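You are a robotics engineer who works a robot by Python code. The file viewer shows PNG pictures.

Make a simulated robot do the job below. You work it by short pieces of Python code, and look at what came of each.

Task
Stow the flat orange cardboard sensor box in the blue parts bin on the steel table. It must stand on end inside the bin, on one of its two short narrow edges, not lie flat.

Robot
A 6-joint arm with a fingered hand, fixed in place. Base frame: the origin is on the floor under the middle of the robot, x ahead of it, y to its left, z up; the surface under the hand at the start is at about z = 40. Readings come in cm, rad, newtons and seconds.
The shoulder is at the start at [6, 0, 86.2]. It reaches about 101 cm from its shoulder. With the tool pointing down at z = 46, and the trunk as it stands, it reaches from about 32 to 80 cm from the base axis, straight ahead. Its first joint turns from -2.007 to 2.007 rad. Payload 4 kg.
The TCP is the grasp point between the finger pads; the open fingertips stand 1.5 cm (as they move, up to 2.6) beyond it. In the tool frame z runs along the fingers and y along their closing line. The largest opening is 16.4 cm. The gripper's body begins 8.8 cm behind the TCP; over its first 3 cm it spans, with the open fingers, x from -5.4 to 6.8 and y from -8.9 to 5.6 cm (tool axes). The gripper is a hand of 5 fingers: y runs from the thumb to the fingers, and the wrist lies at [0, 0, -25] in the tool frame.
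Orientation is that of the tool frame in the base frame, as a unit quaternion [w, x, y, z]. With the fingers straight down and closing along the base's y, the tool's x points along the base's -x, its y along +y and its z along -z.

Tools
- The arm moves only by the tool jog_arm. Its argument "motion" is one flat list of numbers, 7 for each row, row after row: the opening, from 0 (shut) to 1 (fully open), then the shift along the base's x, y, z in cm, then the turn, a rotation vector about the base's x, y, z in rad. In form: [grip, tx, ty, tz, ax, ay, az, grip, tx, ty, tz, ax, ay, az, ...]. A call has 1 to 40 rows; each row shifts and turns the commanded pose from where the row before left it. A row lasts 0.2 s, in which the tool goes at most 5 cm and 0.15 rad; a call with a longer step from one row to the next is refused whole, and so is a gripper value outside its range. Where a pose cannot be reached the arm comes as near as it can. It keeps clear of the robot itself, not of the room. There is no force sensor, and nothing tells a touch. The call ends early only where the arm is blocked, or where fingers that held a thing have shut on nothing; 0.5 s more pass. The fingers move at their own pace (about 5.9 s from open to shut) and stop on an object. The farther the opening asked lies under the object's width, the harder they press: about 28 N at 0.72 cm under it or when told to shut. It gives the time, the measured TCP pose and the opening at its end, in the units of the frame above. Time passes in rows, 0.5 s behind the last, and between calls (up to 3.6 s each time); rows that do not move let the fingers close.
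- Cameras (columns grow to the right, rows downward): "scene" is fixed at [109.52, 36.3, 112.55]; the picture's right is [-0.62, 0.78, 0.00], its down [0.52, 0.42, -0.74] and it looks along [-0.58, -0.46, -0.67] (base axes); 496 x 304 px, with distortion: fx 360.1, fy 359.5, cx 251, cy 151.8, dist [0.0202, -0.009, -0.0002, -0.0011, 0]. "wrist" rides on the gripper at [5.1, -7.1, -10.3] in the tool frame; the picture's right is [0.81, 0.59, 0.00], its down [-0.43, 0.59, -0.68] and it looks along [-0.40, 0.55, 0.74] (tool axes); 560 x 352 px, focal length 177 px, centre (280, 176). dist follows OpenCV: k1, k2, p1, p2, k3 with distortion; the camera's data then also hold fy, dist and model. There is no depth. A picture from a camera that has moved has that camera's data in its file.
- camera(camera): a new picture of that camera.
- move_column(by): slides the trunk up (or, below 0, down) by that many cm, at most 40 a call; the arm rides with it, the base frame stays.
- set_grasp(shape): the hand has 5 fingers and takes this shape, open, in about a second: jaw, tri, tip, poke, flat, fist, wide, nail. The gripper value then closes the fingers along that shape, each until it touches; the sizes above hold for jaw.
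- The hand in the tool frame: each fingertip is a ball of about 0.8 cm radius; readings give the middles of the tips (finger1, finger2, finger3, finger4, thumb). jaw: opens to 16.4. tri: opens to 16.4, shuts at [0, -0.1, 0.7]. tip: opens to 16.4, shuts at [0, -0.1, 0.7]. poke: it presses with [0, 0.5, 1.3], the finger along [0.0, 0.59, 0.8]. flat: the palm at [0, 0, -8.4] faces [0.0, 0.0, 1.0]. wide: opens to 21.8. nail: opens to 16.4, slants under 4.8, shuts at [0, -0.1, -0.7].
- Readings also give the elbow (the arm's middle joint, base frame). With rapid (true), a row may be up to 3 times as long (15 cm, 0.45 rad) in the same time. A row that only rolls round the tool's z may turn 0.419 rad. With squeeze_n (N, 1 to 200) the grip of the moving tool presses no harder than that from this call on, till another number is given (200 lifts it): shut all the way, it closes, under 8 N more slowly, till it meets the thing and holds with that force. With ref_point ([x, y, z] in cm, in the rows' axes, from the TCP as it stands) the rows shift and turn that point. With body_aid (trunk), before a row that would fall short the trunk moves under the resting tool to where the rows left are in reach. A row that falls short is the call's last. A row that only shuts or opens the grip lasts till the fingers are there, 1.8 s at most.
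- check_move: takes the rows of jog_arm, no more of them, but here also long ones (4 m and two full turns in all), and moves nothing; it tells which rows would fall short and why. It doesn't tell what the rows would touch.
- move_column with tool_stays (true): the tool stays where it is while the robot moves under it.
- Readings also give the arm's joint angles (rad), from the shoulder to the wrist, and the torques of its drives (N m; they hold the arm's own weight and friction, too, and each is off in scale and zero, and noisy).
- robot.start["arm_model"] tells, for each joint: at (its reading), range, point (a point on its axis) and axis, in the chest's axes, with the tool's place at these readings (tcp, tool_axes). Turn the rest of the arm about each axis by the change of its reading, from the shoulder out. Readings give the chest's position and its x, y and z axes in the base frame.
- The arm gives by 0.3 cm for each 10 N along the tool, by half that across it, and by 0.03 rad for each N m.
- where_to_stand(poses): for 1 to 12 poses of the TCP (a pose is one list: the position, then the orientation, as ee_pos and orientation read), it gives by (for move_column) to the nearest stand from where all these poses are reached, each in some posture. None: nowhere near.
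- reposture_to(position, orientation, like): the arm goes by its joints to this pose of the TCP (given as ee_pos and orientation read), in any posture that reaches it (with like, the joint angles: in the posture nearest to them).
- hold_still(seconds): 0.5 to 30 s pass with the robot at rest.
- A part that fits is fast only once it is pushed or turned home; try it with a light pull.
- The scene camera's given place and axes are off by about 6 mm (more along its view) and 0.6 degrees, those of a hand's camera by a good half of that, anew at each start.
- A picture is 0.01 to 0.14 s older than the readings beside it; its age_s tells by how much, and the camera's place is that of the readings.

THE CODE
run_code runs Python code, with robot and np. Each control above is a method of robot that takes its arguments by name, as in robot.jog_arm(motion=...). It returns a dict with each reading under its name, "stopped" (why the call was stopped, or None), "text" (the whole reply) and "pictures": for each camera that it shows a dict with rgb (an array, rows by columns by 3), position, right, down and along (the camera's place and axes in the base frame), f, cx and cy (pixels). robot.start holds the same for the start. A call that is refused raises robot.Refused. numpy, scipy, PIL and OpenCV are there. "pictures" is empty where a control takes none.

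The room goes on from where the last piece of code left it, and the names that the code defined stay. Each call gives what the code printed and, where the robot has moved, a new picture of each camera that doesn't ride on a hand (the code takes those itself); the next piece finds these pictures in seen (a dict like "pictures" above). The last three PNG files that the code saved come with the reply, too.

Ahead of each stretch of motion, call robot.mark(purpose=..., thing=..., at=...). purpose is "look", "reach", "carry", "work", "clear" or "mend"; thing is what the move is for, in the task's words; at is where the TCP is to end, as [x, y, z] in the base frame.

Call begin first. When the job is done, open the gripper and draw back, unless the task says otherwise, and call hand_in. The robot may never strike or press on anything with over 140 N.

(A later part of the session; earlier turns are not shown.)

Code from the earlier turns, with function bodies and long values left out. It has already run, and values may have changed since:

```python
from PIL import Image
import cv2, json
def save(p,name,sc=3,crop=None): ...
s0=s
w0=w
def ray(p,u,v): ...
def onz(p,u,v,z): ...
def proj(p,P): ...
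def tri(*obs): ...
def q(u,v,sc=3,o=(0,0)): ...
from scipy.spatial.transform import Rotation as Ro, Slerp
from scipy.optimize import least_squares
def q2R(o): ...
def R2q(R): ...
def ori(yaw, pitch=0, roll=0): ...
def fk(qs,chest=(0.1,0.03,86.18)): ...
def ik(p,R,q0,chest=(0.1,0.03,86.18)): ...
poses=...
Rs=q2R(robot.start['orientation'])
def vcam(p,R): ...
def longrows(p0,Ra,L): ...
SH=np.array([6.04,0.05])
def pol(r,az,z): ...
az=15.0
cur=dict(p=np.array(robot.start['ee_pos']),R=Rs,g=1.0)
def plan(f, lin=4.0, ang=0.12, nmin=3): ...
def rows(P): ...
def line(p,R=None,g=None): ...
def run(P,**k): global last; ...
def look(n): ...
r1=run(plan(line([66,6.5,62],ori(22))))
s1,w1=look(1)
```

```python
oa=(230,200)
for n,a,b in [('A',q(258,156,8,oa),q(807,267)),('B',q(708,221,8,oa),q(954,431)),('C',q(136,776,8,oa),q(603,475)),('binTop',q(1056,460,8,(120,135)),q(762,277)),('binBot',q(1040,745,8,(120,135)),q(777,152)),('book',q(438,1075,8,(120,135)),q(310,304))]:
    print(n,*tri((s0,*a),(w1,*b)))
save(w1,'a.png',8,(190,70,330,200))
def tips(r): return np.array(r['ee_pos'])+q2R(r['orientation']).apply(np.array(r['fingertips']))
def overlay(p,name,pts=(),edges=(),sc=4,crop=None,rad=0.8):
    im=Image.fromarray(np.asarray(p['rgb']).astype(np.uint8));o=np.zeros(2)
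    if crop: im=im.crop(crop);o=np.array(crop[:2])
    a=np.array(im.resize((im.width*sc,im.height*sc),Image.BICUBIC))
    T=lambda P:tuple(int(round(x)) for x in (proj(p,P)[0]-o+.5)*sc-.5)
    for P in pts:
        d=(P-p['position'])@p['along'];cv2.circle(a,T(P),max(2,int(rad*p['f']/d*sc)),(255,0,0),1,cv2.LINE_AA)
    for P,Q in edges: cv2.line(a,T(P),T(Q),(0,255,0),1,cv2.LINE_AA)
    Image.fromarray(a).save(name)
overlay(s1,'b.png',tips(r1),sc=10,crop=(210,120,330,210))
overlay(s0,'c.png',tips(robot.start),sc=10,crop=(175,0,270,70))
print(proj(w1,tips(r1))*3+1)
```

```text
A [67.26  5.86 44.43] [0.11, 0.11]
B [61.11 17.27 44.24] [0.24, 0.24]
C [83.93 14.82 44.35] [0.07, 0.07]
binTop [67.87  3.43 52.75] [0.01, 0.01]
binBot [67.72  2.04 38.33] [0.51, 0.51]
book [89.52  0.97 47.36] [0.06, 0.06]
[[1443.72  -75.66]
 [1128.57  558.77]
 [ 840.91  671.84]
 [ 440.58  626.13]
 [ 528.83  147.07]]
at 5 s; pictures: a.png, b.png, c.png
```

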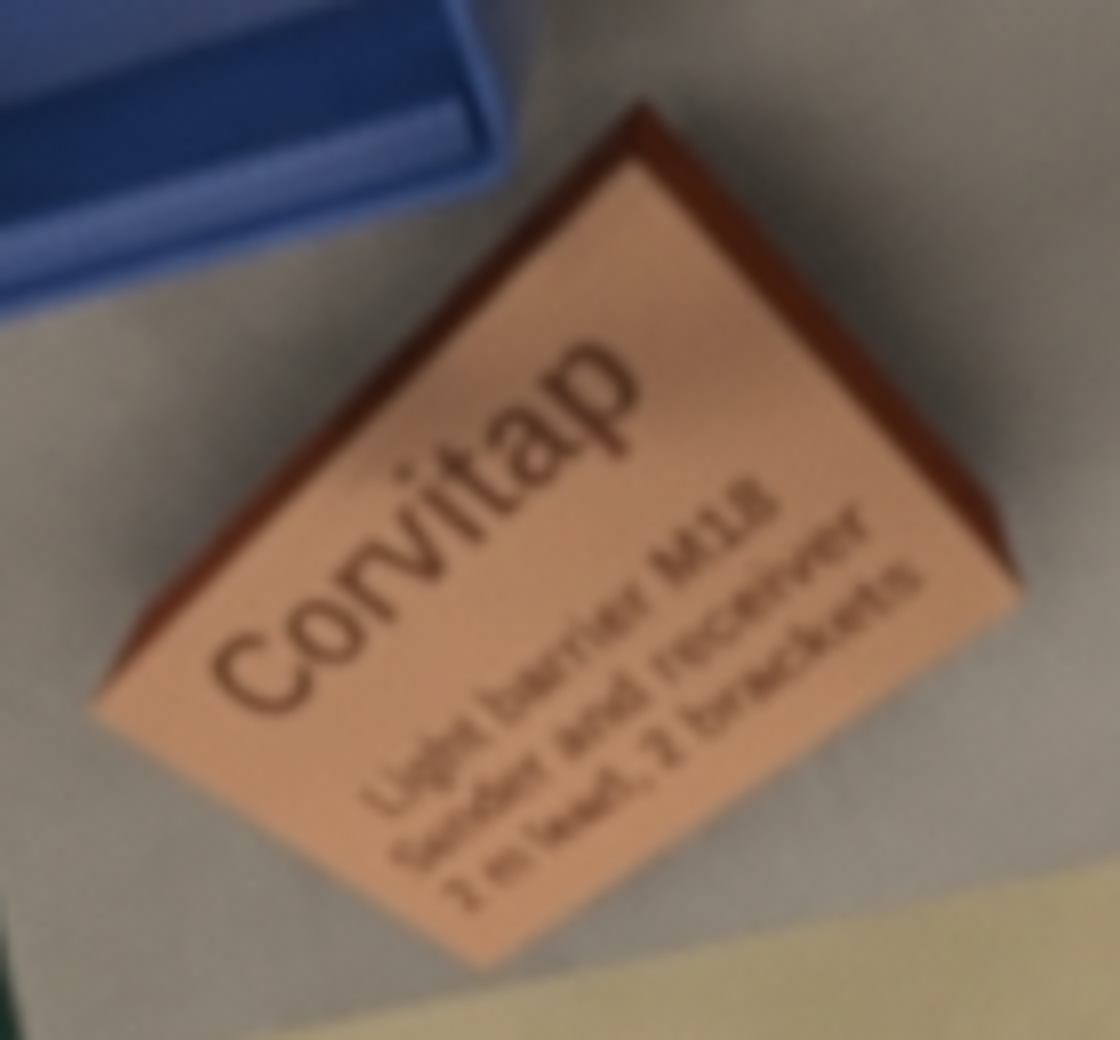

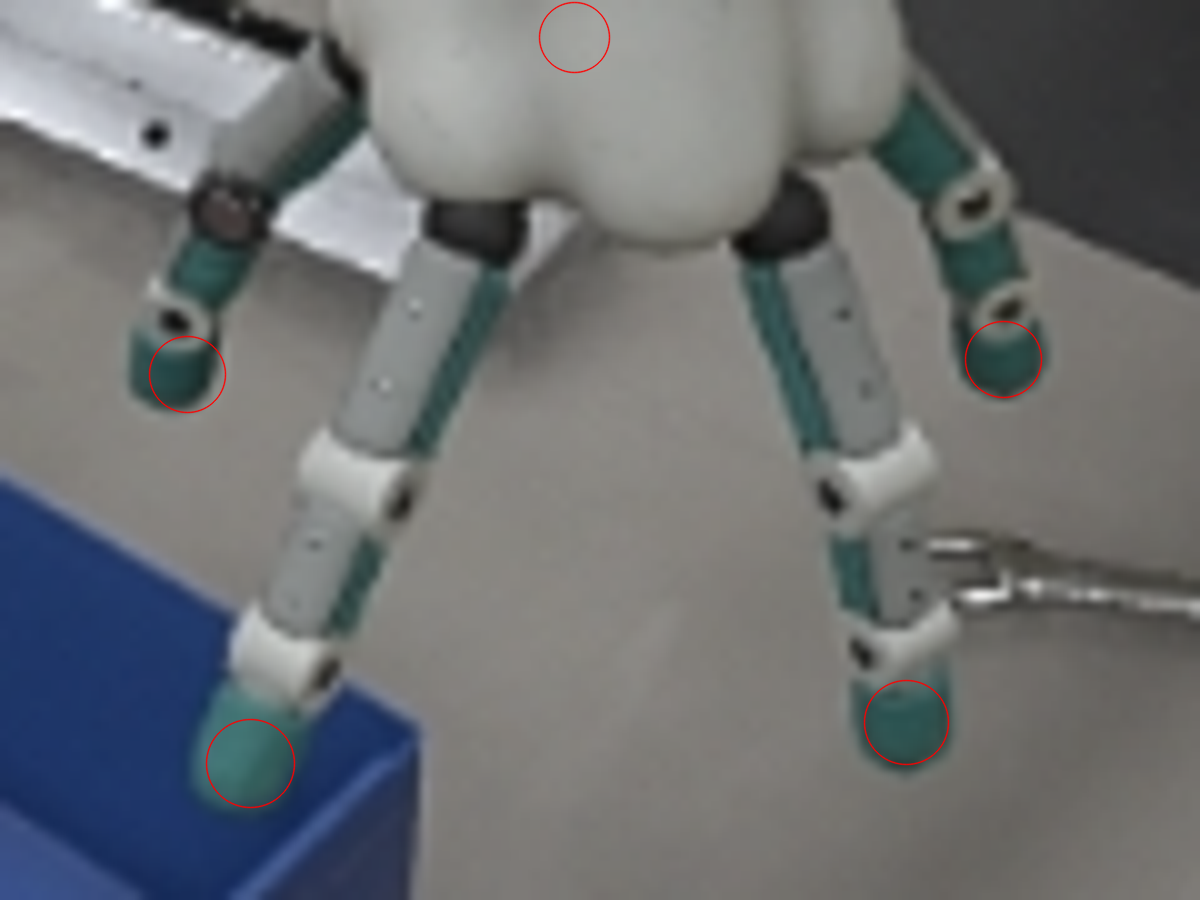

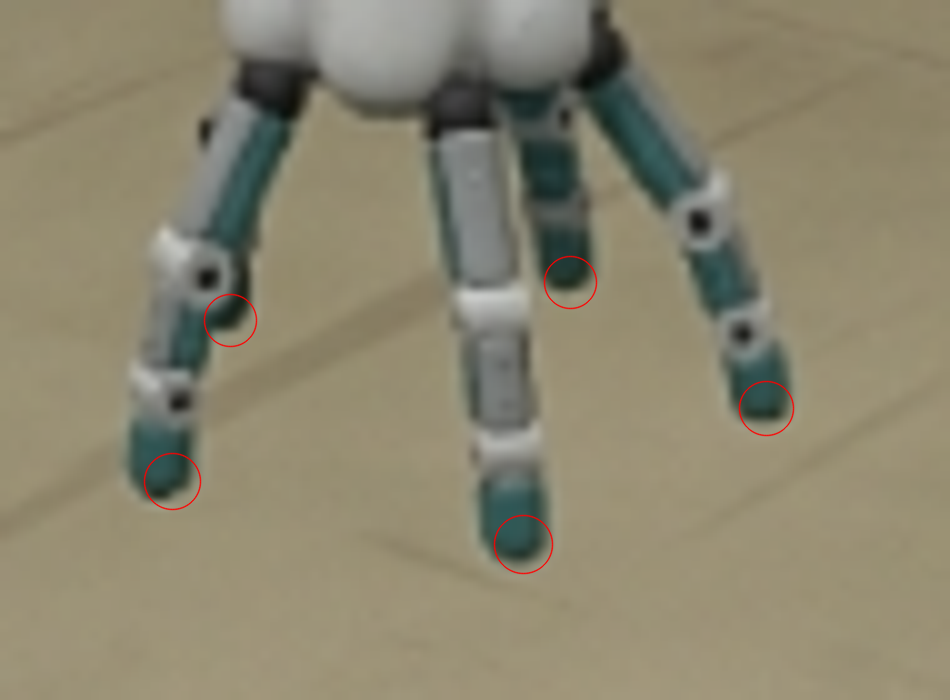

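```python
def adj(p,d):
    A=np.array([p['right'],p['down'],p['along']]).T
    B=A@Ro.from_rotvec(d[3:6]).as_matrix()
    o=dict(p);o.update(position=np.array(p['position'])+A@d[:3],right=B[:,0],down=B[:,1],along=B[:,2]);return o
def boxpts(b):
    cx,cy,yaw,L,W,T,zt=b;u=np.array([np.cos(yaw),np.sin(yaw),0]);v=np.array([-u[1],u[0],0]);c=np.array([cx,cy,zt]);D={}
    for n,(i,j) in dict(A=(-1,-1),B=(-1,1),C=(1,-1),D=(1,1)).items():
        D[n.lower()]=c+i*L/2*u+j*W/2*v;D[n]=D[n.lower()]+[0,0,T]
    return D
ow=(190,70);ob=(120,135);oc=(180,170)
boxobs=[('s',s0,'A',q(258,156,8,oa)),('s',s0,'B',q(708,221,8,oa)),('s',s0,'C',q(136,776,8,oa)),
 ('w',w1,'A',q(633,155,8,ow)),('w',w1,'B',q(1026,592,8,ow)),('w',w1,'C',q(88,710,8,ow)),('w',w1,'D',q(484,973,8,ow)),
 ('w',w1,'a',q(645,95,8,ow)),('w',w1,'b',q(995,500,8,ow)),('w',w1,'c',q(142,612,8,ow)),('w',w0,'B',q(1005,538,8,oc)),('w',w0,'b',q(995,465,8,oc))]
free=[[('s',s0,q(*a)),('w',w0,q(*b))] for a,b in [((758,434),(887,486)),((676,400),(806,411)),((600,369),(701,313)),((777,453),(897,511)),((821,402),(978,458))]]
free+=[[('s',s0,q(1056,460,8,ob)),('w',w1,q(510,180,8,ow)),('w',w0,q(703,632,8,oc))],[('s',s0,q(438,1075,8,ob)),('w',w1,q(310,304))],
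       [('s',s0,q(688,822,8,ob)),('w',w0,q(448,724,8,oc))],[('s',s0,q(478,118,8,ob)),('w',w0,q(228,366,8,oc))]]
known=[('s',s1,tips(r1)[i],q(*uv,10,(210,120)),1.0) for i,uv in [(1,(1000,354)),(2,(903,722)),(3,(243,760)),(4,(173,366))]]
known+=[('s',s0,tips(robot.start)[i],q(*uv,10,(175,0)),1.0) for i,uv in [(0,(566,264)),(1,(761,393)),(2,(515,530)),(3,(159,468)),(4,(222,302))]]
known+=[('w',w1,tips(r1)[2],q(834,677),1.5)]
def res(x):
    b=x[:7];d=dict(s=x[7:13],w=x[13:19]);P=x[19:].reshape(-1,3);B=boxpts(b);r=[]
    for k,p,n,uv in boxobs: r+=list((proj(adj(p,d[k]),B[n])[0]-uv)/(0.5 if n.isupper() else 0.8))
    for Pi,ob_ in zip(P,free):
        for k,p,uv in ob_: r+=list((proj(adj(p,d[k]),Pi)[0]-uv)/0.7)
    for k,p,Pi,uv,sg in known: r+=list((proj(adj(p,d[k]),Pi)[0]-uv)/sg)
    r+=list(d['s']/[.4,.4,.7,.007,.007,.007])+list(d['w']/[.25,.25,.3,.005,.005,.005])+[(b[6]-40)/0.5]
    return np.array(r)
def solve():
    x0=np.r_[72.4,16.1,0.49,19,13,4.3,40,np.zeros(12),np.concatenate([tri(*[(p,*uv) for k,p,uv in o])[0] for o in free])]
    S=least_squares(res,x0,loss='soft_l1');sd=np.sqrt(np.diag(np.linalg.inv(S.jac.T@S.jac)))
    print('box',S.x[:7],np.degrees(S.x[2]),'sd',sd[:7]);print('scene',S.x[7:10],np.degrees(S.x[10:13]),'wrist',S.x[13:16],np.degrees(S.x[16:19]));print(S.x[19:].reshape(-1,3));print(S.fun.round(1));return S.x
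X=solve()
```

```text
box [72.24 16.13  0.49 19.   12.95  4.24 39.83] 28.354823115938103 sd [0.14 0.14 0.   0.14 0.12 0.21 0.29]
scene [ 0.1  -0.05  0.5 ] [-0.16  0.02 -0.03] wrist [ 0.15 -0.18 -0.09] [-0.14  0.49  0.12]
[[ 45.19 -14.    41.63]
 [ 46.27 -23.87  41.68]
 [ 47.36 -33.79  41.6 ]
 [ 46.08 -10.92  41.43]
 [ 37.46 -12.04  41.73]
 [ 67.63   3.47  52.25]
 [ 89.28   1.01  47.04]
 [ 82.24   3.43  51.9 ]
 [ 67.64 -19.84  52.12]]
[-0.1 -0.2 -0.8 -0.3  0.4  0.4  0.3  0.4 -0.1  0.6 -0.1 -0.4  0.1 -1.2 -0.5 -0.6  0.5  0.5 -0.6  0.1  0.3  0.5  0.2 -0.7  0.2 -0.  -0.2 -0.   0.4
 -0.  -0.3 -0.   0.1  0.  -0.1 -0.   0.2 -0.1 -0.2 -0.  -0.5  0.2  0.4  0.1  0.4  0.6 -0.  -0.4  0.3  2.  -0.3 -0.1  0.1  0.1  0.3  0.  -0.5 -0.
 -0.8 -0.1  0.8 -0.   0.  -0.2 -0.1 -0.4 -0.1 -0.1  0.6  0.1 -0.2  0.3 -0.   0.   0.2  0.   0.4 -0.2  0.   0.3 -0.3 -0.6  0.3 -0.1  0.7 -0.4  0.1
 -0.1  0.6 -0.7 -0.3 -0.5  1.7  0.4 -0.3]
at 5 s; pictures: none, as the robot has not moved
```

```python
b=X[:7].copy();yaw=np.degrees(b[2]);ub=np.array([np.cos(b[2]),np.sin(b[2]),0]);vb=np.array([-ub[1],ub[0],0])
G=np.array([b[0],b[1],43.95])+ub*(12.85-b[3]/2)+vb*0.8
print(G)
def bez(Ps,u):
    Ps=[np.array(p,float) for p in Ps]
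    while len(Ps)>1: Ps=[a+(b_-a)*u for a,b_ in zip(Ps,Ps[1:])]
    return Ps[0]
def ss(u,a=0,b=1): t=np.clip((u-a)/(b-a),0,1);return t*t*(3-2*t)
p0=cur['p'].copy()
f=lambda u:(bez([p0,G+[0,0,15],G+[0,0,9],G],u),ori(22+(yaw-22)*ss(u,0,.6)),1.0)
P=plan(f,lin=2.8)
chk=robot.check_move(motion=rows(P))['text'];print(chk)
if chk.startswith('every'):
    robot.mark(purpose='reach',thing='orange sensor box',at=G.round(1).tolist())
    r2=run(P);s2,w2=look(2)
```

```text
[74.81 18.43 43.95]
every row is in reach
fingertips at the last pose, as now bent (base frame): [[66.5, 9.9, 45.1], [66.6, 22.4, 43.3], [75.9, 27.4, 43.3], [86.4, 20.6, 45.1], [79.0, 10.6, 43.3]]
t: 7.8
ee_pos: [74.91, 18.28, 44.0]
orientation: [-0.003, -0.243, 0.97, -0.001]
finger_gap: 16.37
shape: tri
fingertips: [[11.31, -3.68, -1.07], [5.34, 7.29, 0.68], [-5.25, 7.28, 0.74], [-11.33, -3.71, -1.15], [-0.04, -9.0, 0.67]]
joint angles: [-0.26, 1.398, 0.0, 0.761, 0.0, 0.986, -1.803]
joint torques: [0.61, -29.07, -0.36, -9.97, 0.02, -0.02, 0.13]
elbow: [40.12, 8.91, 88.75]
joints allow a turn about the tool's z of: [4.712, -1.222]
trunk travel left (down, up): [-39.0, 60.0]
chest position: [0.15, 0.07, 86.22]
chest axes: [[1.0, 0.0, -0.0024], [0.0, 1.0, -0.0015], [0.0024, 0.0015, 1.0]]
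err [ 0.1  -0.15  0.05] [-0.2   0.31 -0.23]
at 8 s; pictures: scene, s2.png, w2.png
```

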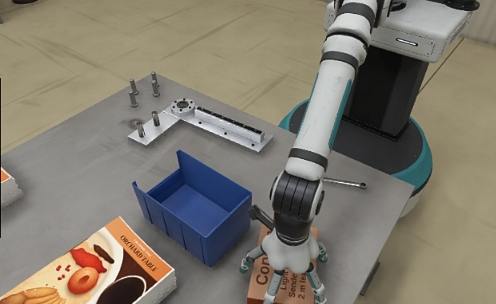

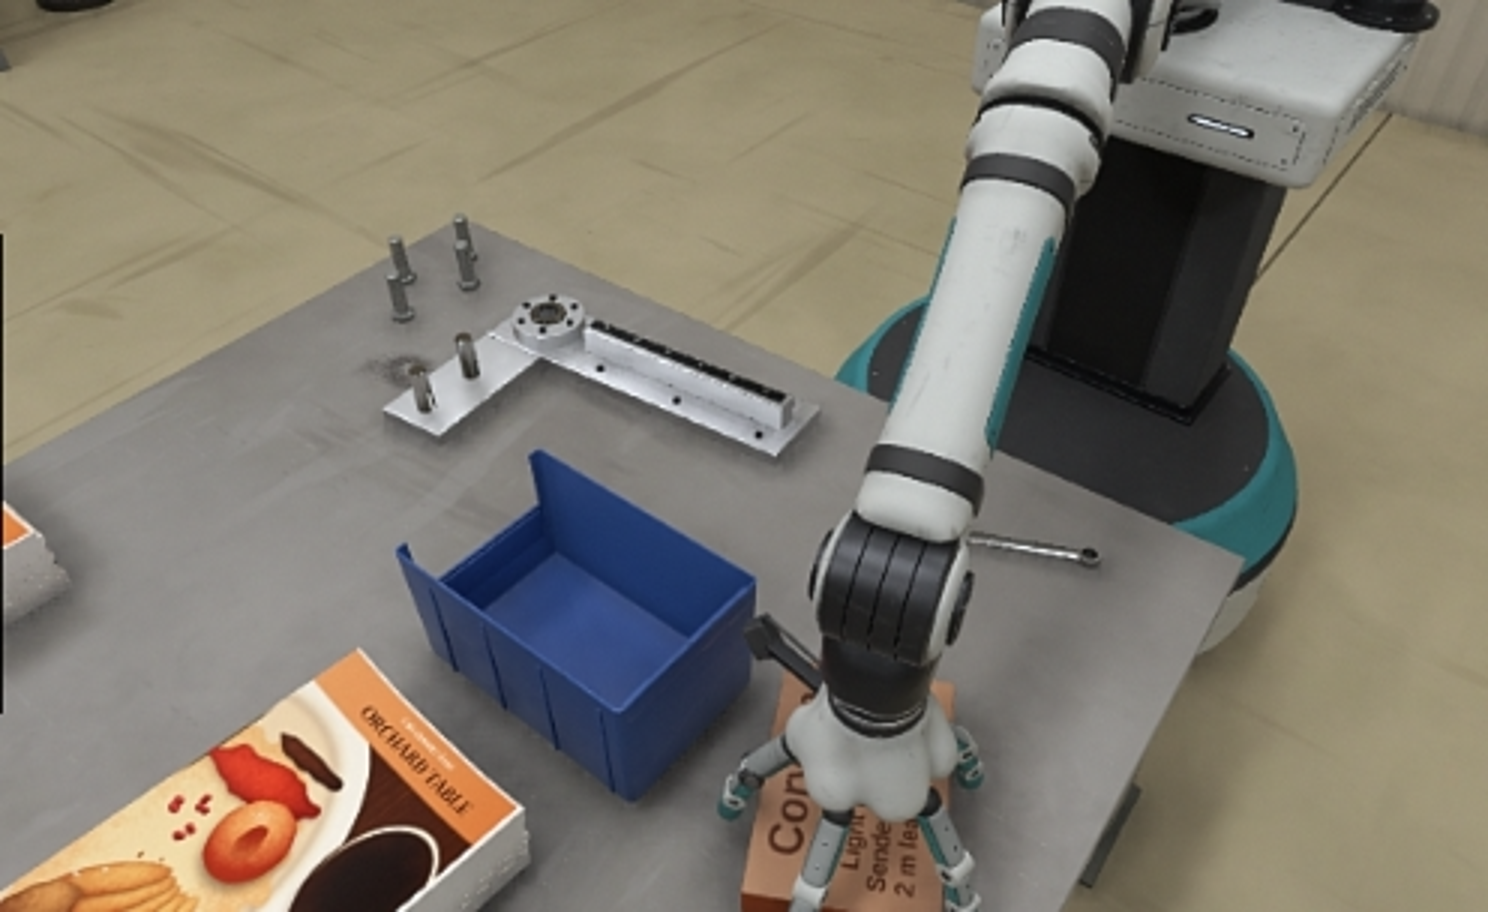

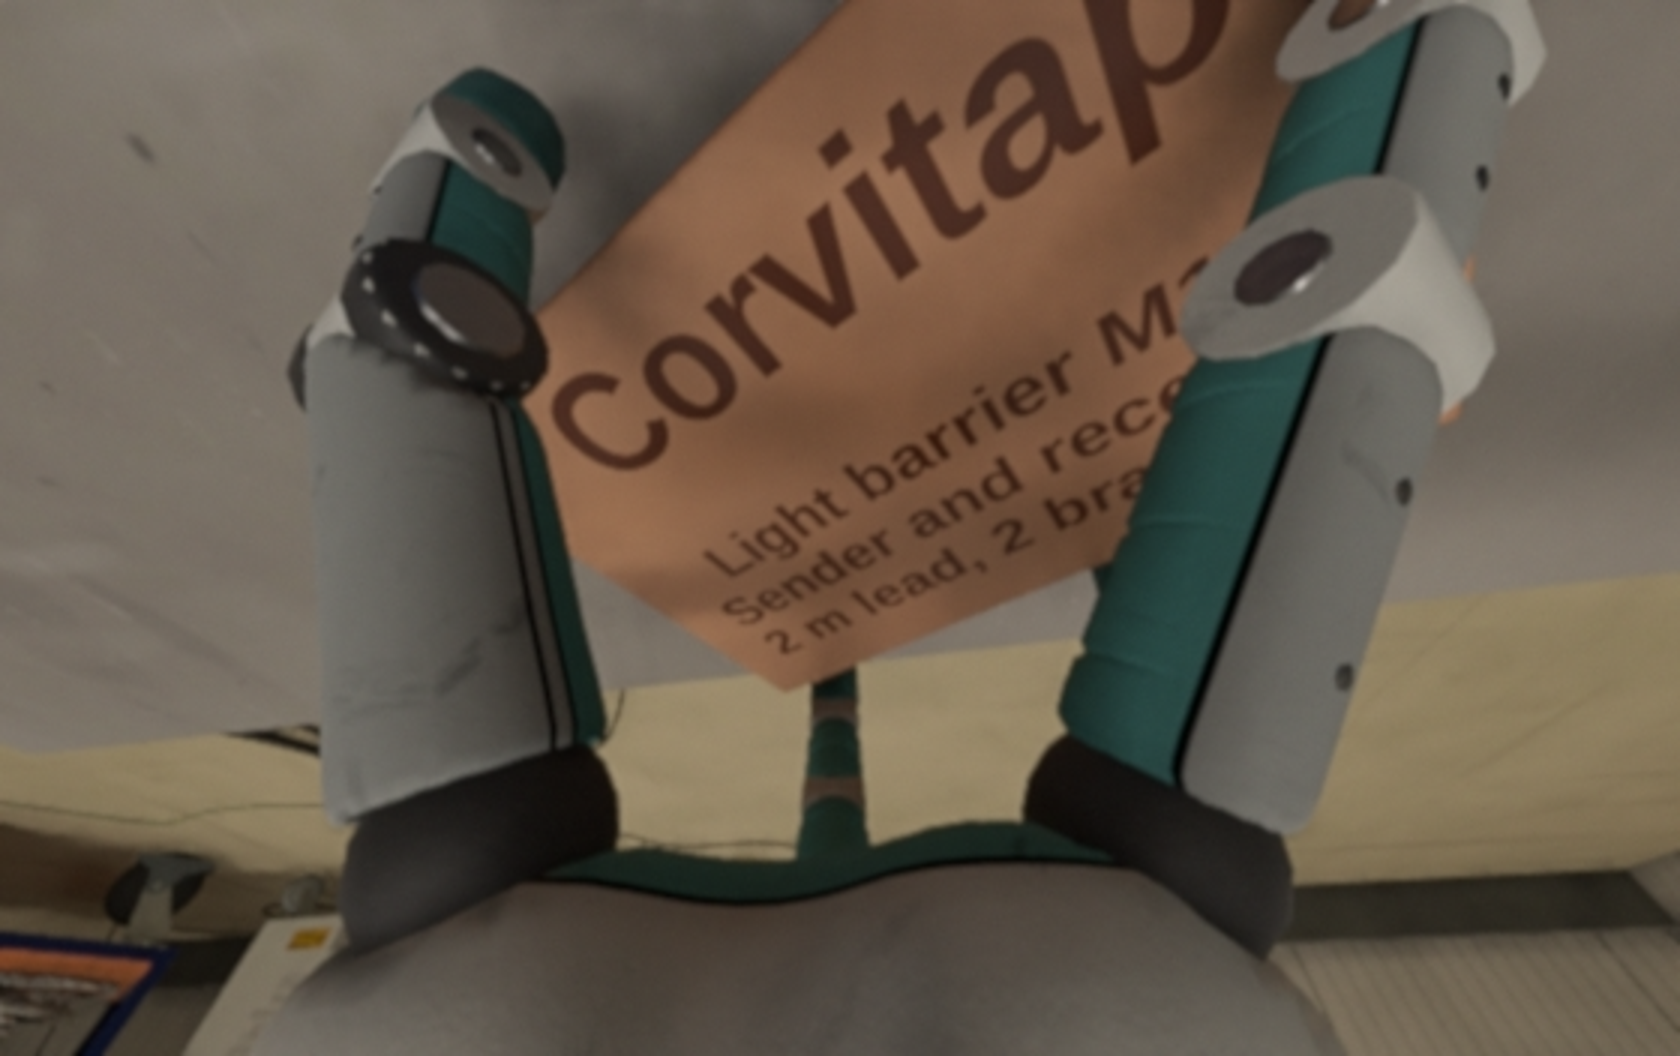

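```python
boxobs+=[('w',w2,'D',q(784,691))]
X=solve();b=X[:7].copy()
E=['AB','BD','DC','CA','ab','bd','dc','ca','Aa','Bb','Cc','Dd']
def edges(B): return [(B[e[0]],B[e[1]]) for e in E]
B=boxpts(b)
overlay(adj(w2,X[13:19]),'a.png',tips(r2),edges(B),sc=3)
overlay(adj(s2,X[7:13]),'b.png',tips(r2),edges(B),sc=8,crop=(225,195,345,304))
inv=lambda r,P:q2R(r['orientation']).inv().apply(P-np.array(r['ee_pos']))
print({k:inv(r2,v) for k,v in B.items()})
```

```text
box [72.31 16.14  0.49 19.05 12.91  4.25 39.85] 28.296308611059533 sd [0.13 0.14 0.   0.12 0.12 0.2  0.27]
scene [ 0.14 -0.08  0.42] [-0.18 -0.01 -0.  ] wrist [ 0.25 -0.2  -0.07] [-0.21  0.29 -0.02]
[[ 45.25 -14.01  41.64]
 [ 46.34 -23.87  41.7 ]
 [ 47.42 -33.8   41.62]
 [ 46.14 -10.93  41.44]
 [ 37.53 -12.05  41.73]
 [ 67.63   3.49  52.25]
 [ 89.34   1.02  47.08]
 [ 82.31   3.47  51.99]
 [ 67.71 -19.81  52.18]]
[ 0.1 -0.3 -1.  -0.5  0.3  0.8  0.2  0.6 -0.3  0.7 -0.3 -0.3 -0.5 -1.2 -0.4 -0.6  0.5  0.5 -0.6  0.1  0.4  0.6  0.4 -0.7  0.5 -0.1  0.1 -0.  -0.1
 -0.   0.3 -0.  -0.2 -0.   0.1  0.  -0.1 -0.   0.1 -0.  -0.1 -0.  -0.7  0.2  0.5  0.1  0.5  0.5 -0.2 -0.5  0.5  1.7 -0.3 -0.1  0.1  0.1  0.2  0.
 -0.4 -0.  -0.9 -0.1  0.8 -0.   0.  -0.2 -0.1 -0.5 -0.1 -0.2  0.6  0.1 -0.1  0.3  0.   0.   0.3  0.   0.5 -0.1  0.1  0.3 -0.5 -0.6  0.3 -0.2  0.6
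 -0.5 -0.  -0.   1.  -0.8 -0.2 -0.7  1.  -0.1 -0.3]
{'a': array([12.78, -7.14,  4.23]), 'A': array([12.81, -7.14, -0.02]), 'b': array([12.82,  5.77,  4.23]), 'B': array([12.84,  5.76, -0.02]), 'c': array([-6.27, -7.08,  4.11]), 'C': array([-6.25, -7.09, -0.14]), 'd': array([-6.24,  5.82,  4.11]), 'D': array([-6.21,  5.82, -0.14])}
at 8 s; pictures: a.png, b.png
```

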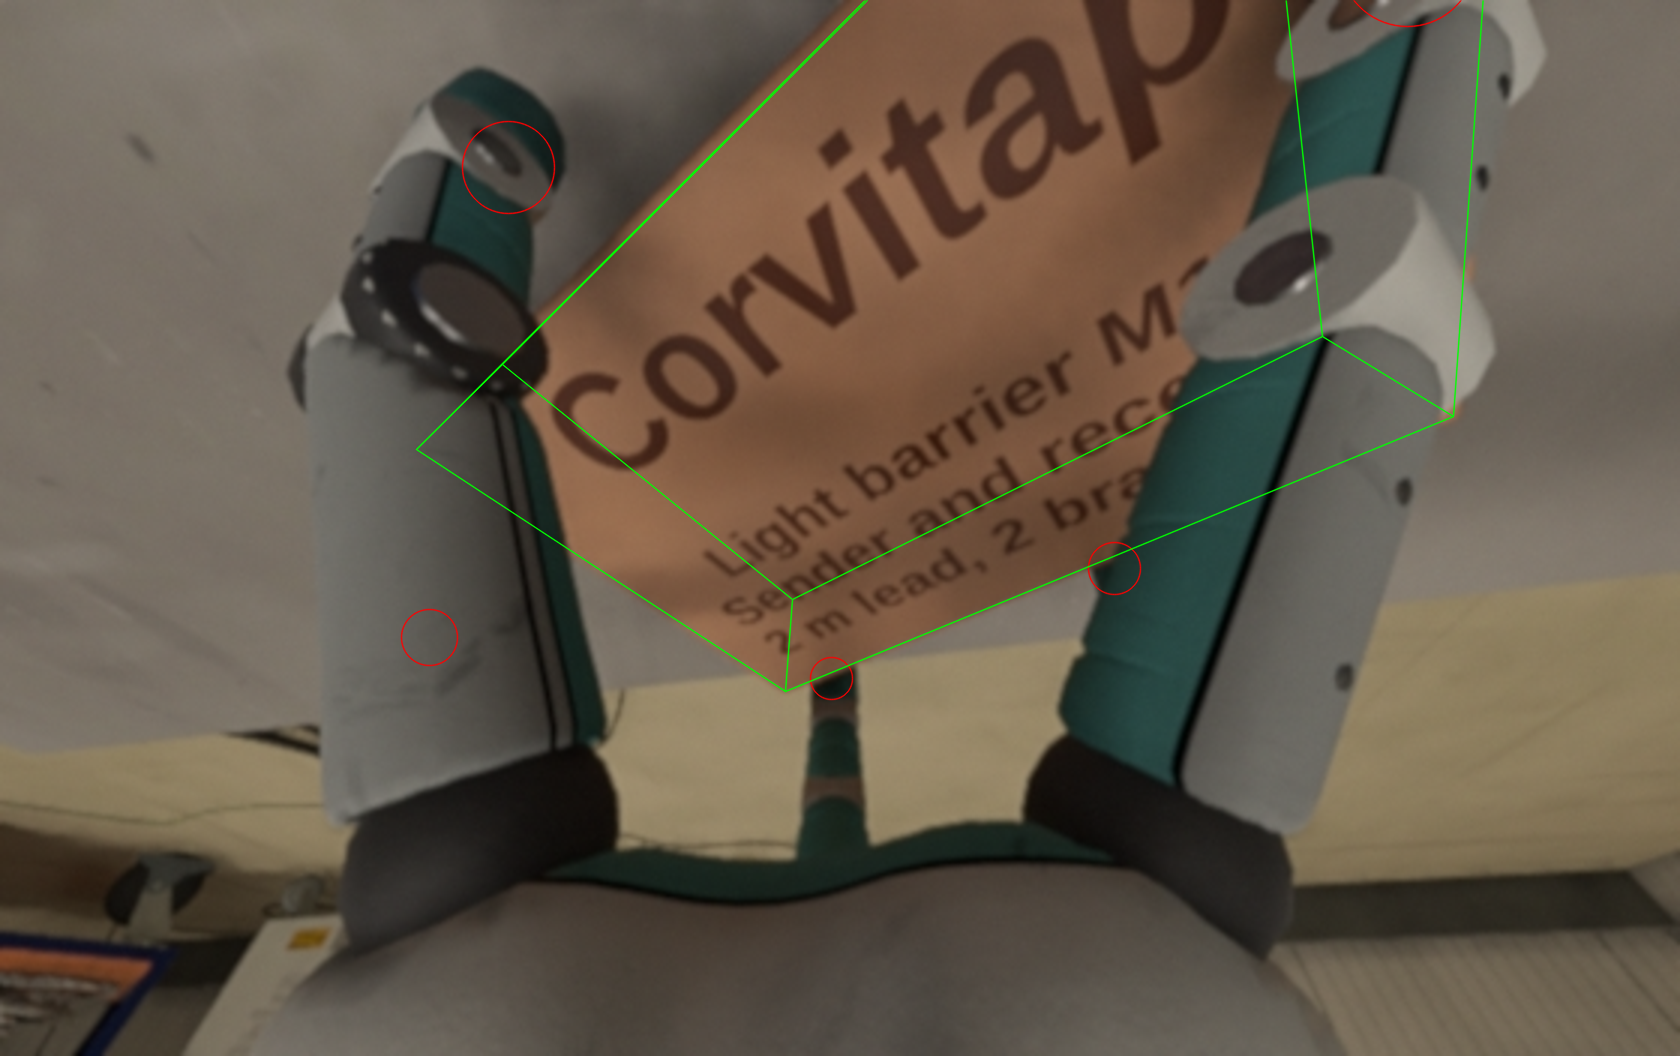

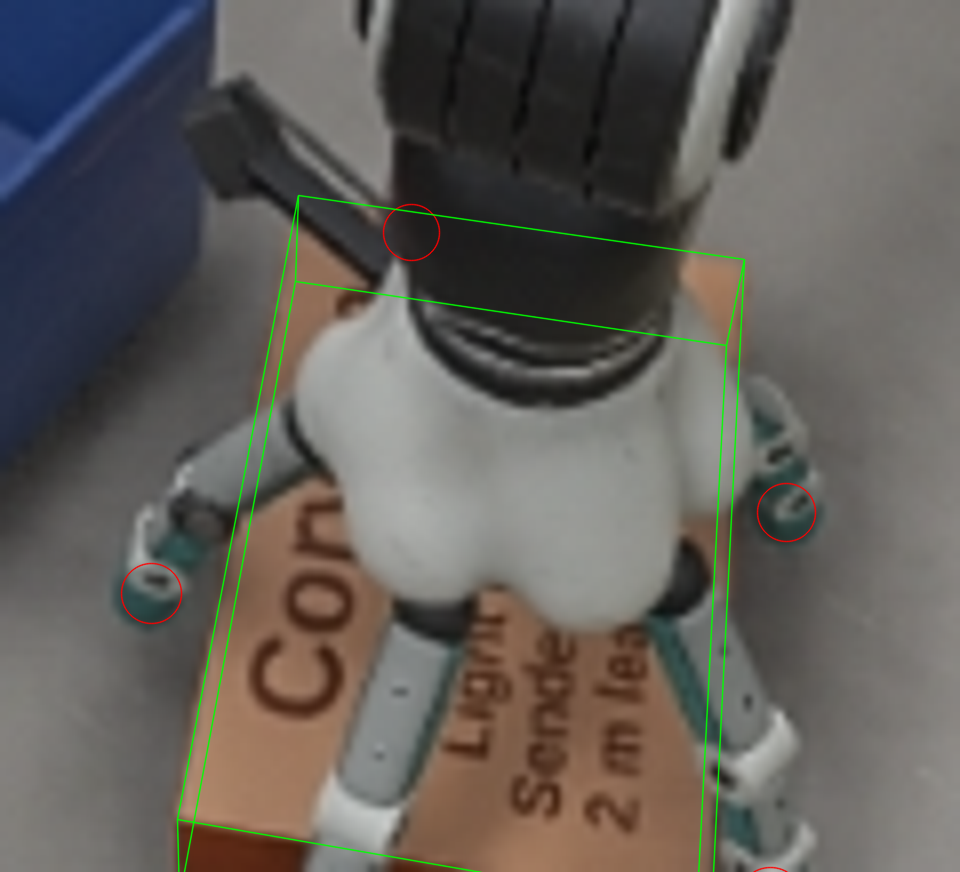

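```python
def grip(g,n=1,**k): return run([(cur['p'],cur['R'],g)]*n,**k)
r3=grip(0.0,1,squeeze_n=25)
s3,w3=look(3)
overlay(adj(w3,X[13:19]),'w3.png',tips(r3),edges(B),sc=3)
```

```text
t: 9.8
ee_pos: [74.87, 18.31, 44.05]
orientation: [-0.004, -0.245, 0.97, -0.003]
finger_gap: 13.67
shape: tri
fingertips: [[11.11, -3.69, -0.8], [4.24, 6.27, 0.7], [-4.25, 6.08, 0.8], [-10.13, -3.24, -0.09], [0.05, -7.61, 0.77]]
joint angles: [-0.26, 1.398, 0.0, 0.759, -0.003, 0.991, -1.801]
joint torques: [0.97, -29.09, -0.47, -9.52, 0.2, -0.11, 0.14]
elbow: [40.18, 8.83, 88.15]
joints allow a turn about the tool's z of: [4.712, -1.222]
trunk travel left (down, up): [-39.0, 60.0]
chest position: [0.15, 0.08, 86.21]
chest axes: [[1.0, 0.0, -0.0024], [0.0, 1.0, -0.0016], [0.0024, 0.0016, 1.0]]
err [ 0.06 -0.12  0.1 ] [-0.45  0.36 -0.  ]
at 10 s; pictures: scene, s3.png, w3.png
```

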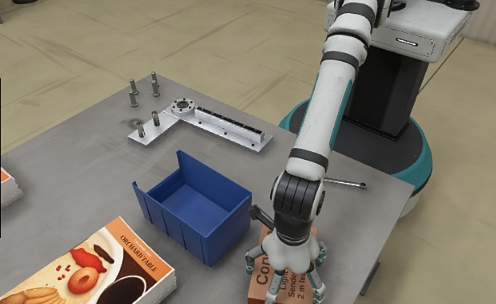

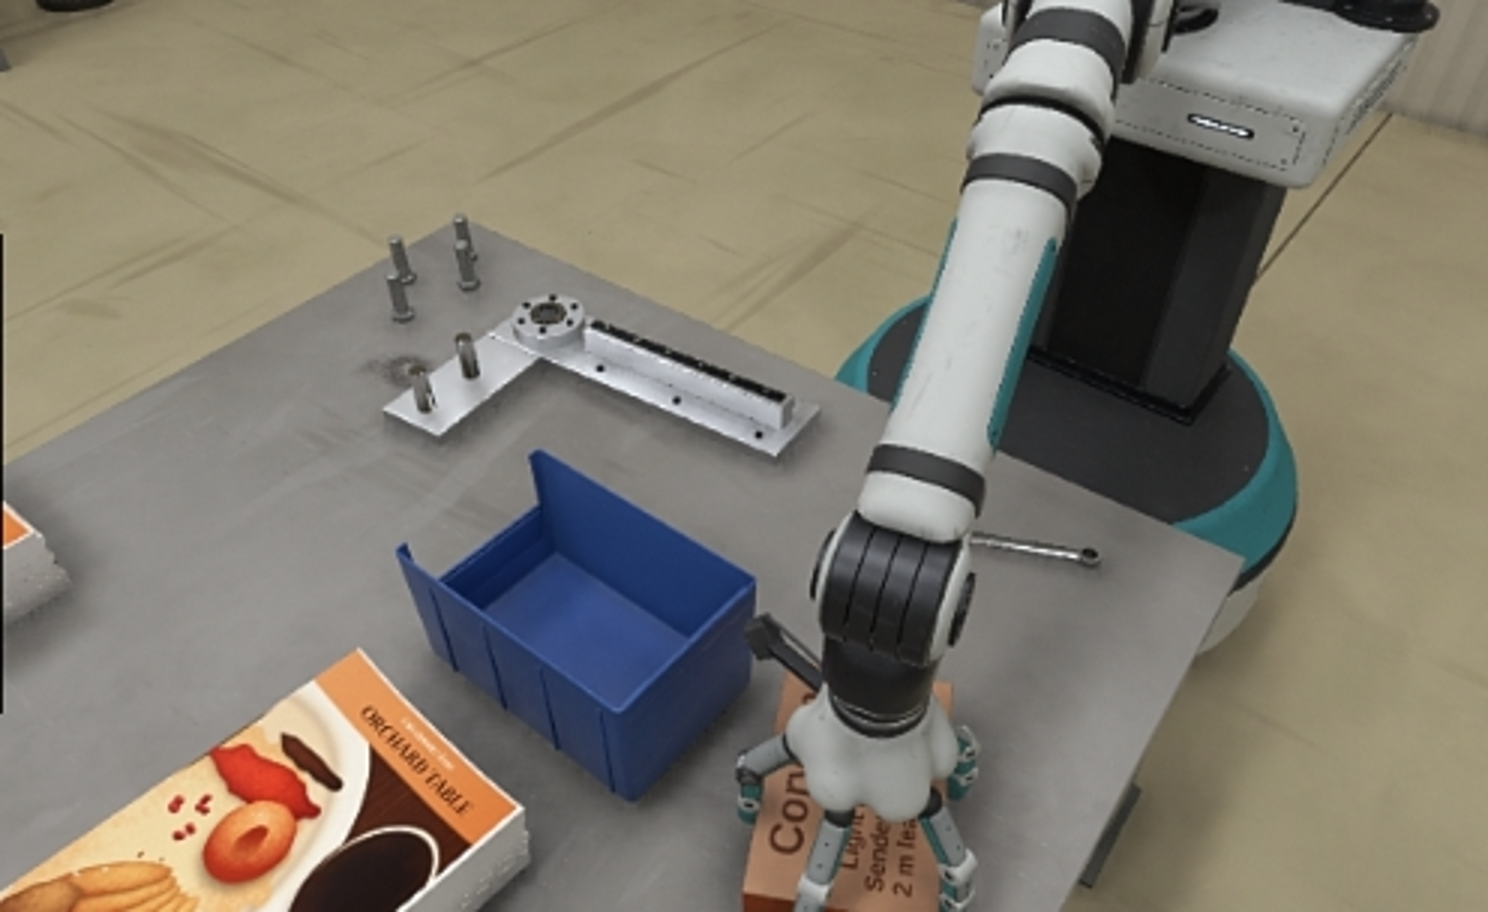

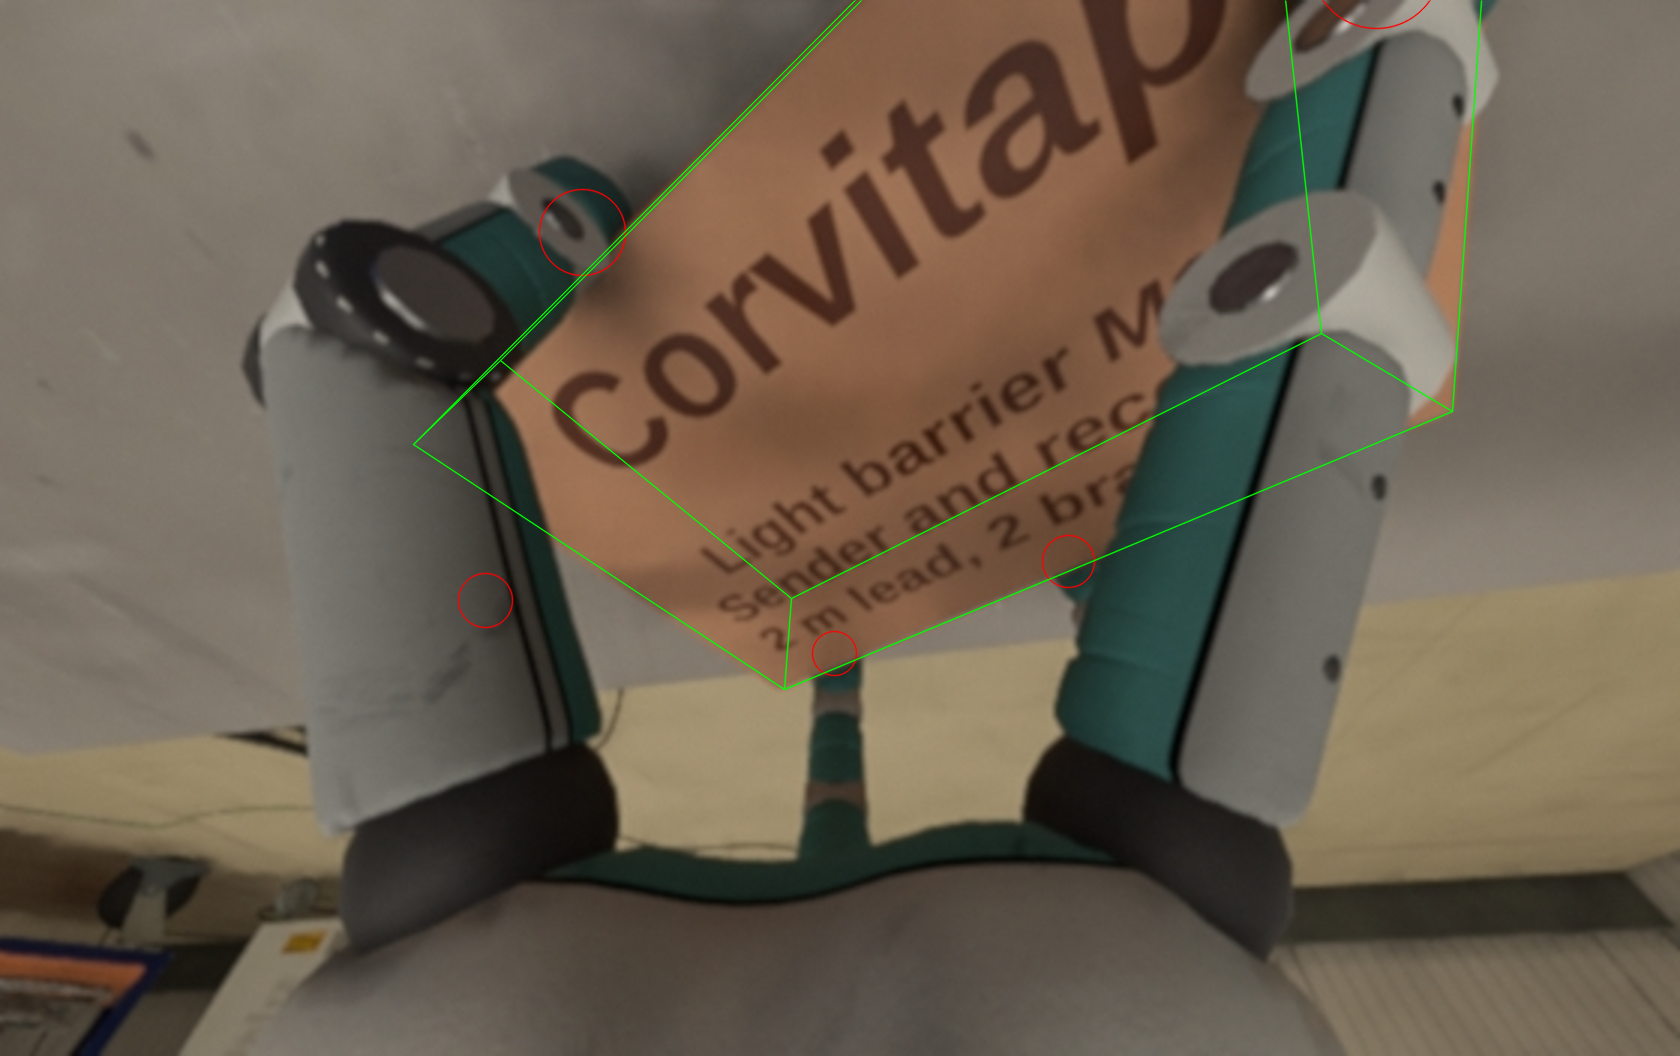

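```python
rr=robot.camera(camera='wrist');print(rr['text'])
BT={k:inv(r3,v) for k,v in B.items()};print(BT)
G=cur['p'].copy();r0=np.linalg.norm(G[:2]-SH);az0=np.degrees(np.arctan2(*(G[:2]-SH)[::-1]));print(r0,az0)
az=15.5;rS=71.5
def fup(u):
    pit=90*np.clip((u-0.08)/0.92,0,1)**1.0
    z=43.95+2.5*ss(u,0,.14)-0.8*ss(u,.5,1)+max(0,12.85*np.sin(np.radians(pit))+4.2*np.cos(np.radians(pit))-4.2)
    a=az0+(az-az0)*ss(u,0.05,.5)
    return np.array(pol(r0+(rS-r0)*ss(u,.1,.8),a,z)),ori(yaw+(az-yaw)*ss(u,0.06,.45),pit),0.0
qq=np.array(r3['joint angles'])
for u in np.linspace(0,1,16):
    p,R,g=fup(u);qq,c=ik(p,R,qq);Pw=np.array([p+R.apply(v) for v in BT.values()])
    print(round(u,2),p,qq,'box min z,y',Pw[:,2].min().round(1),Pw[:,1].min().round(1),'cam',p+R.apply([5.5,-7.8,-11]))
print(robot.check_move(motion=rows(plan(fup,lin=1.5,ang=0.09)))['text'])
```

```text
taken
{'a': array([12.77, -7.12,  4.35]), 'A': array([12.81, -7.14,  0.09]), 'b': array([12.76,  5.78,  4.3 ]), 'B': array([12.8 ,  5.77,  0.04]), 'c': array([-6.28, -7.14,  4.17]), 'C': array([-6.24, -7.16, -0.08]), 'd': array([-6.29,  5.77,  4.12]), 'D': array([-6.25,  5.75, -0.13])}
71.18204910108024 14.962576688613243
0.0 [74.81 18.43 43.95] [-0.26  1.41  0.    0.76  0.    0.98 -1.8 ] box min z,y 39.6 6.1 cam [73.67  8.95 54.95]
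0.07 [74.81 18.43 45.11] [-0.26  1.38 -0.    0.78  0.    0.98 -1.8 ] box min z,y 40.8 6.1 cam [73.67  8.95 56.11]
0.13 [74.8  18.49 47.58] [-0.25  1.24  0.    0.99  0.03  0.82 -1.81] box min z,y 42.1 6.3 cam [72.59  8.59 58.04]
0.2 [74.78 18.6  48.98] [-0.25  1.13 -0.    1.17  0.06  0.64 -1.79] box min z,y 42.1 6.9 cam [71.09  8.34 58.63]
0.27 [74.77 18.74 50.26] [-0.25  1.05 -0.    1.32  0.09  0.45 -1.76] box min z,y 42.1 7.7 cam [69.54  8.32 58.99]
0.33 [74.77 18.89 51.45] [-0.26  0.99  0.    1.45  0.09  0.28 -1.72] box min z,y 42.2 8.5 cam [68.09  8.48 59.13]
0.4 [74.78 19.02 52.52] [-0.27  0.94  0.    1.55  0.08  0.1  -1.66] box min z,y 42.2 9.1 cam [66.93  8.65 59.06]
0.47 [74.8  19.11 53.45] [-0.27  0.92  0.    1.64 -0.01 -0.07 -1.56] box min z,y 42.2 9.5 cam [66.2   8.63 58.76]
0.53 [74.84 19.13 54.23] [-0.27  0.9   0.    1.71 -0.   -0.24 -1.57] box min z,y 42.2 9.8 cam [65.72  8.51 58.25]
0.6 [74.88 19.14 54.79] [-0.27  0.91  0.    1.76 -0.   -0.42 -1.57] box min z,y 42.1 10.1 cam [65.4   8.42 57.46]
0.67 [74.91 19.15 55.13] [-0.27  0.93  0.    1.8  -0.   -0.59 -1.57] box min z,y 42.0 10.4 cam [65.21  8.36 56.43]
0.73 [74.93 19.16 55.28] [-0.27  0.97  0.    1.81 -0.   -0.76 -1.57] box min z,y 41.9 10.8 cam [65.17  8.35 55.18]
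0.8 [74.94 19.16 55.25] [-0.27  1.03 -0.    1.81 -0.   -0.93 -1.57] box min z,y 41.8 11.2 cam [65.26  8.38 53.75]
0.87 [74.94 19.16 55.06] [-0.27  1.1   0.    1.79 -0.   -1.09 -1.57] box min z,y 41.6 11.5 cam [65.5   8.45 52.18]
0.93 [74.94 19.16 54.73] [-0.27  1.18 -0.    1.75 -0.   -1.24 -1.57] box min z,y 41.5 11.9 cam [65.89  8.55 50.52]
1.0 [74.94 19.16 54.3 ] [-0.27  1.26 -0.    1.68 -0.   -1.37 -1.57] box min z,y 41.5 12.2 cam [66.42  8.7  48.8 ]
every row is in reach
fingertips at the last pose, as now bent (base frame): [[75.0, 15.5, 43.3], [73.9, 25.4, 50.2], [74.0, 25.3, 58.7], [75.7, 16.0, 64.5], [77.6, 12.1, 54.4]]
at 10 s; pictures: scene
```

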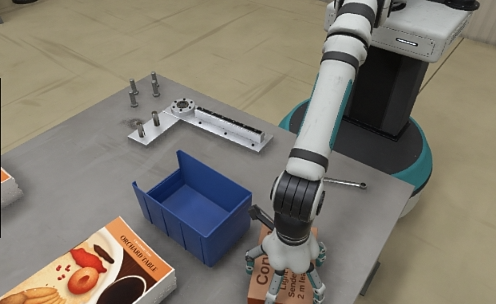

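```python
robot.mark(purpose='carry',thing='orange sensor box, turned upright onto the table',at=[74.9,19.2,52.7])
r4=run(plan(fup,lin=1.5,ang=0.09))
s4,w4=look(4)
def held(r,BT): return {k:np.array(r['ee_pos'])+q2R(r['orientation']).apply(v) for k,v in BT.items()}
overlay(adj(w4,X[13:19]),'w4.png',tips(r4),edges(held(r4,BT)),sc=3)
overlay(adj(s4,X[7:13]),'s4.png',tips(r4),edges(held(r4,BT)),sc=6,crop=(200,140,380,304))
```

```text
t: 14.7
ee_pos: [74.81, 19.25, 54.32]
orientation: [0.7, -0.095, 0.701, 0.094]
finger_gap: 13.53
shape: tri
fingertips: [[10.76, -3.6, -0.64], [4.41, 6.0, 0.84], [-4.41, 5.9, 0.68], [-8.88, -2.91, 0.56], [-0.04, -7.77, 0.68]]
joint angles: [-0.272, 1.257, 0.0, 1.691, 0.003, -1.377, -1.573]
joint torques: [1.4, -26.5, -0.58, -6.22, 0.03, -1.87, 0.06]
elbow: [39.35, 9.42, 93.47]
joints allow a turn about the tool's z of: [4.538, -1.396]
trunk travel left (down, up): [-39.0, 60.0]
chest position: [0.13, 0.07, 86.21]
chest axes: [[1.0, 0.0, -0.0022], [0.0, 1.0, -0.0015], [0.0022, 0.0015, 1.0]]
err [-0.13  0.09  0.02] [-0.09  0.07 -0.13]
at 15 s; pictures: scene, w4.png, s4.png
```

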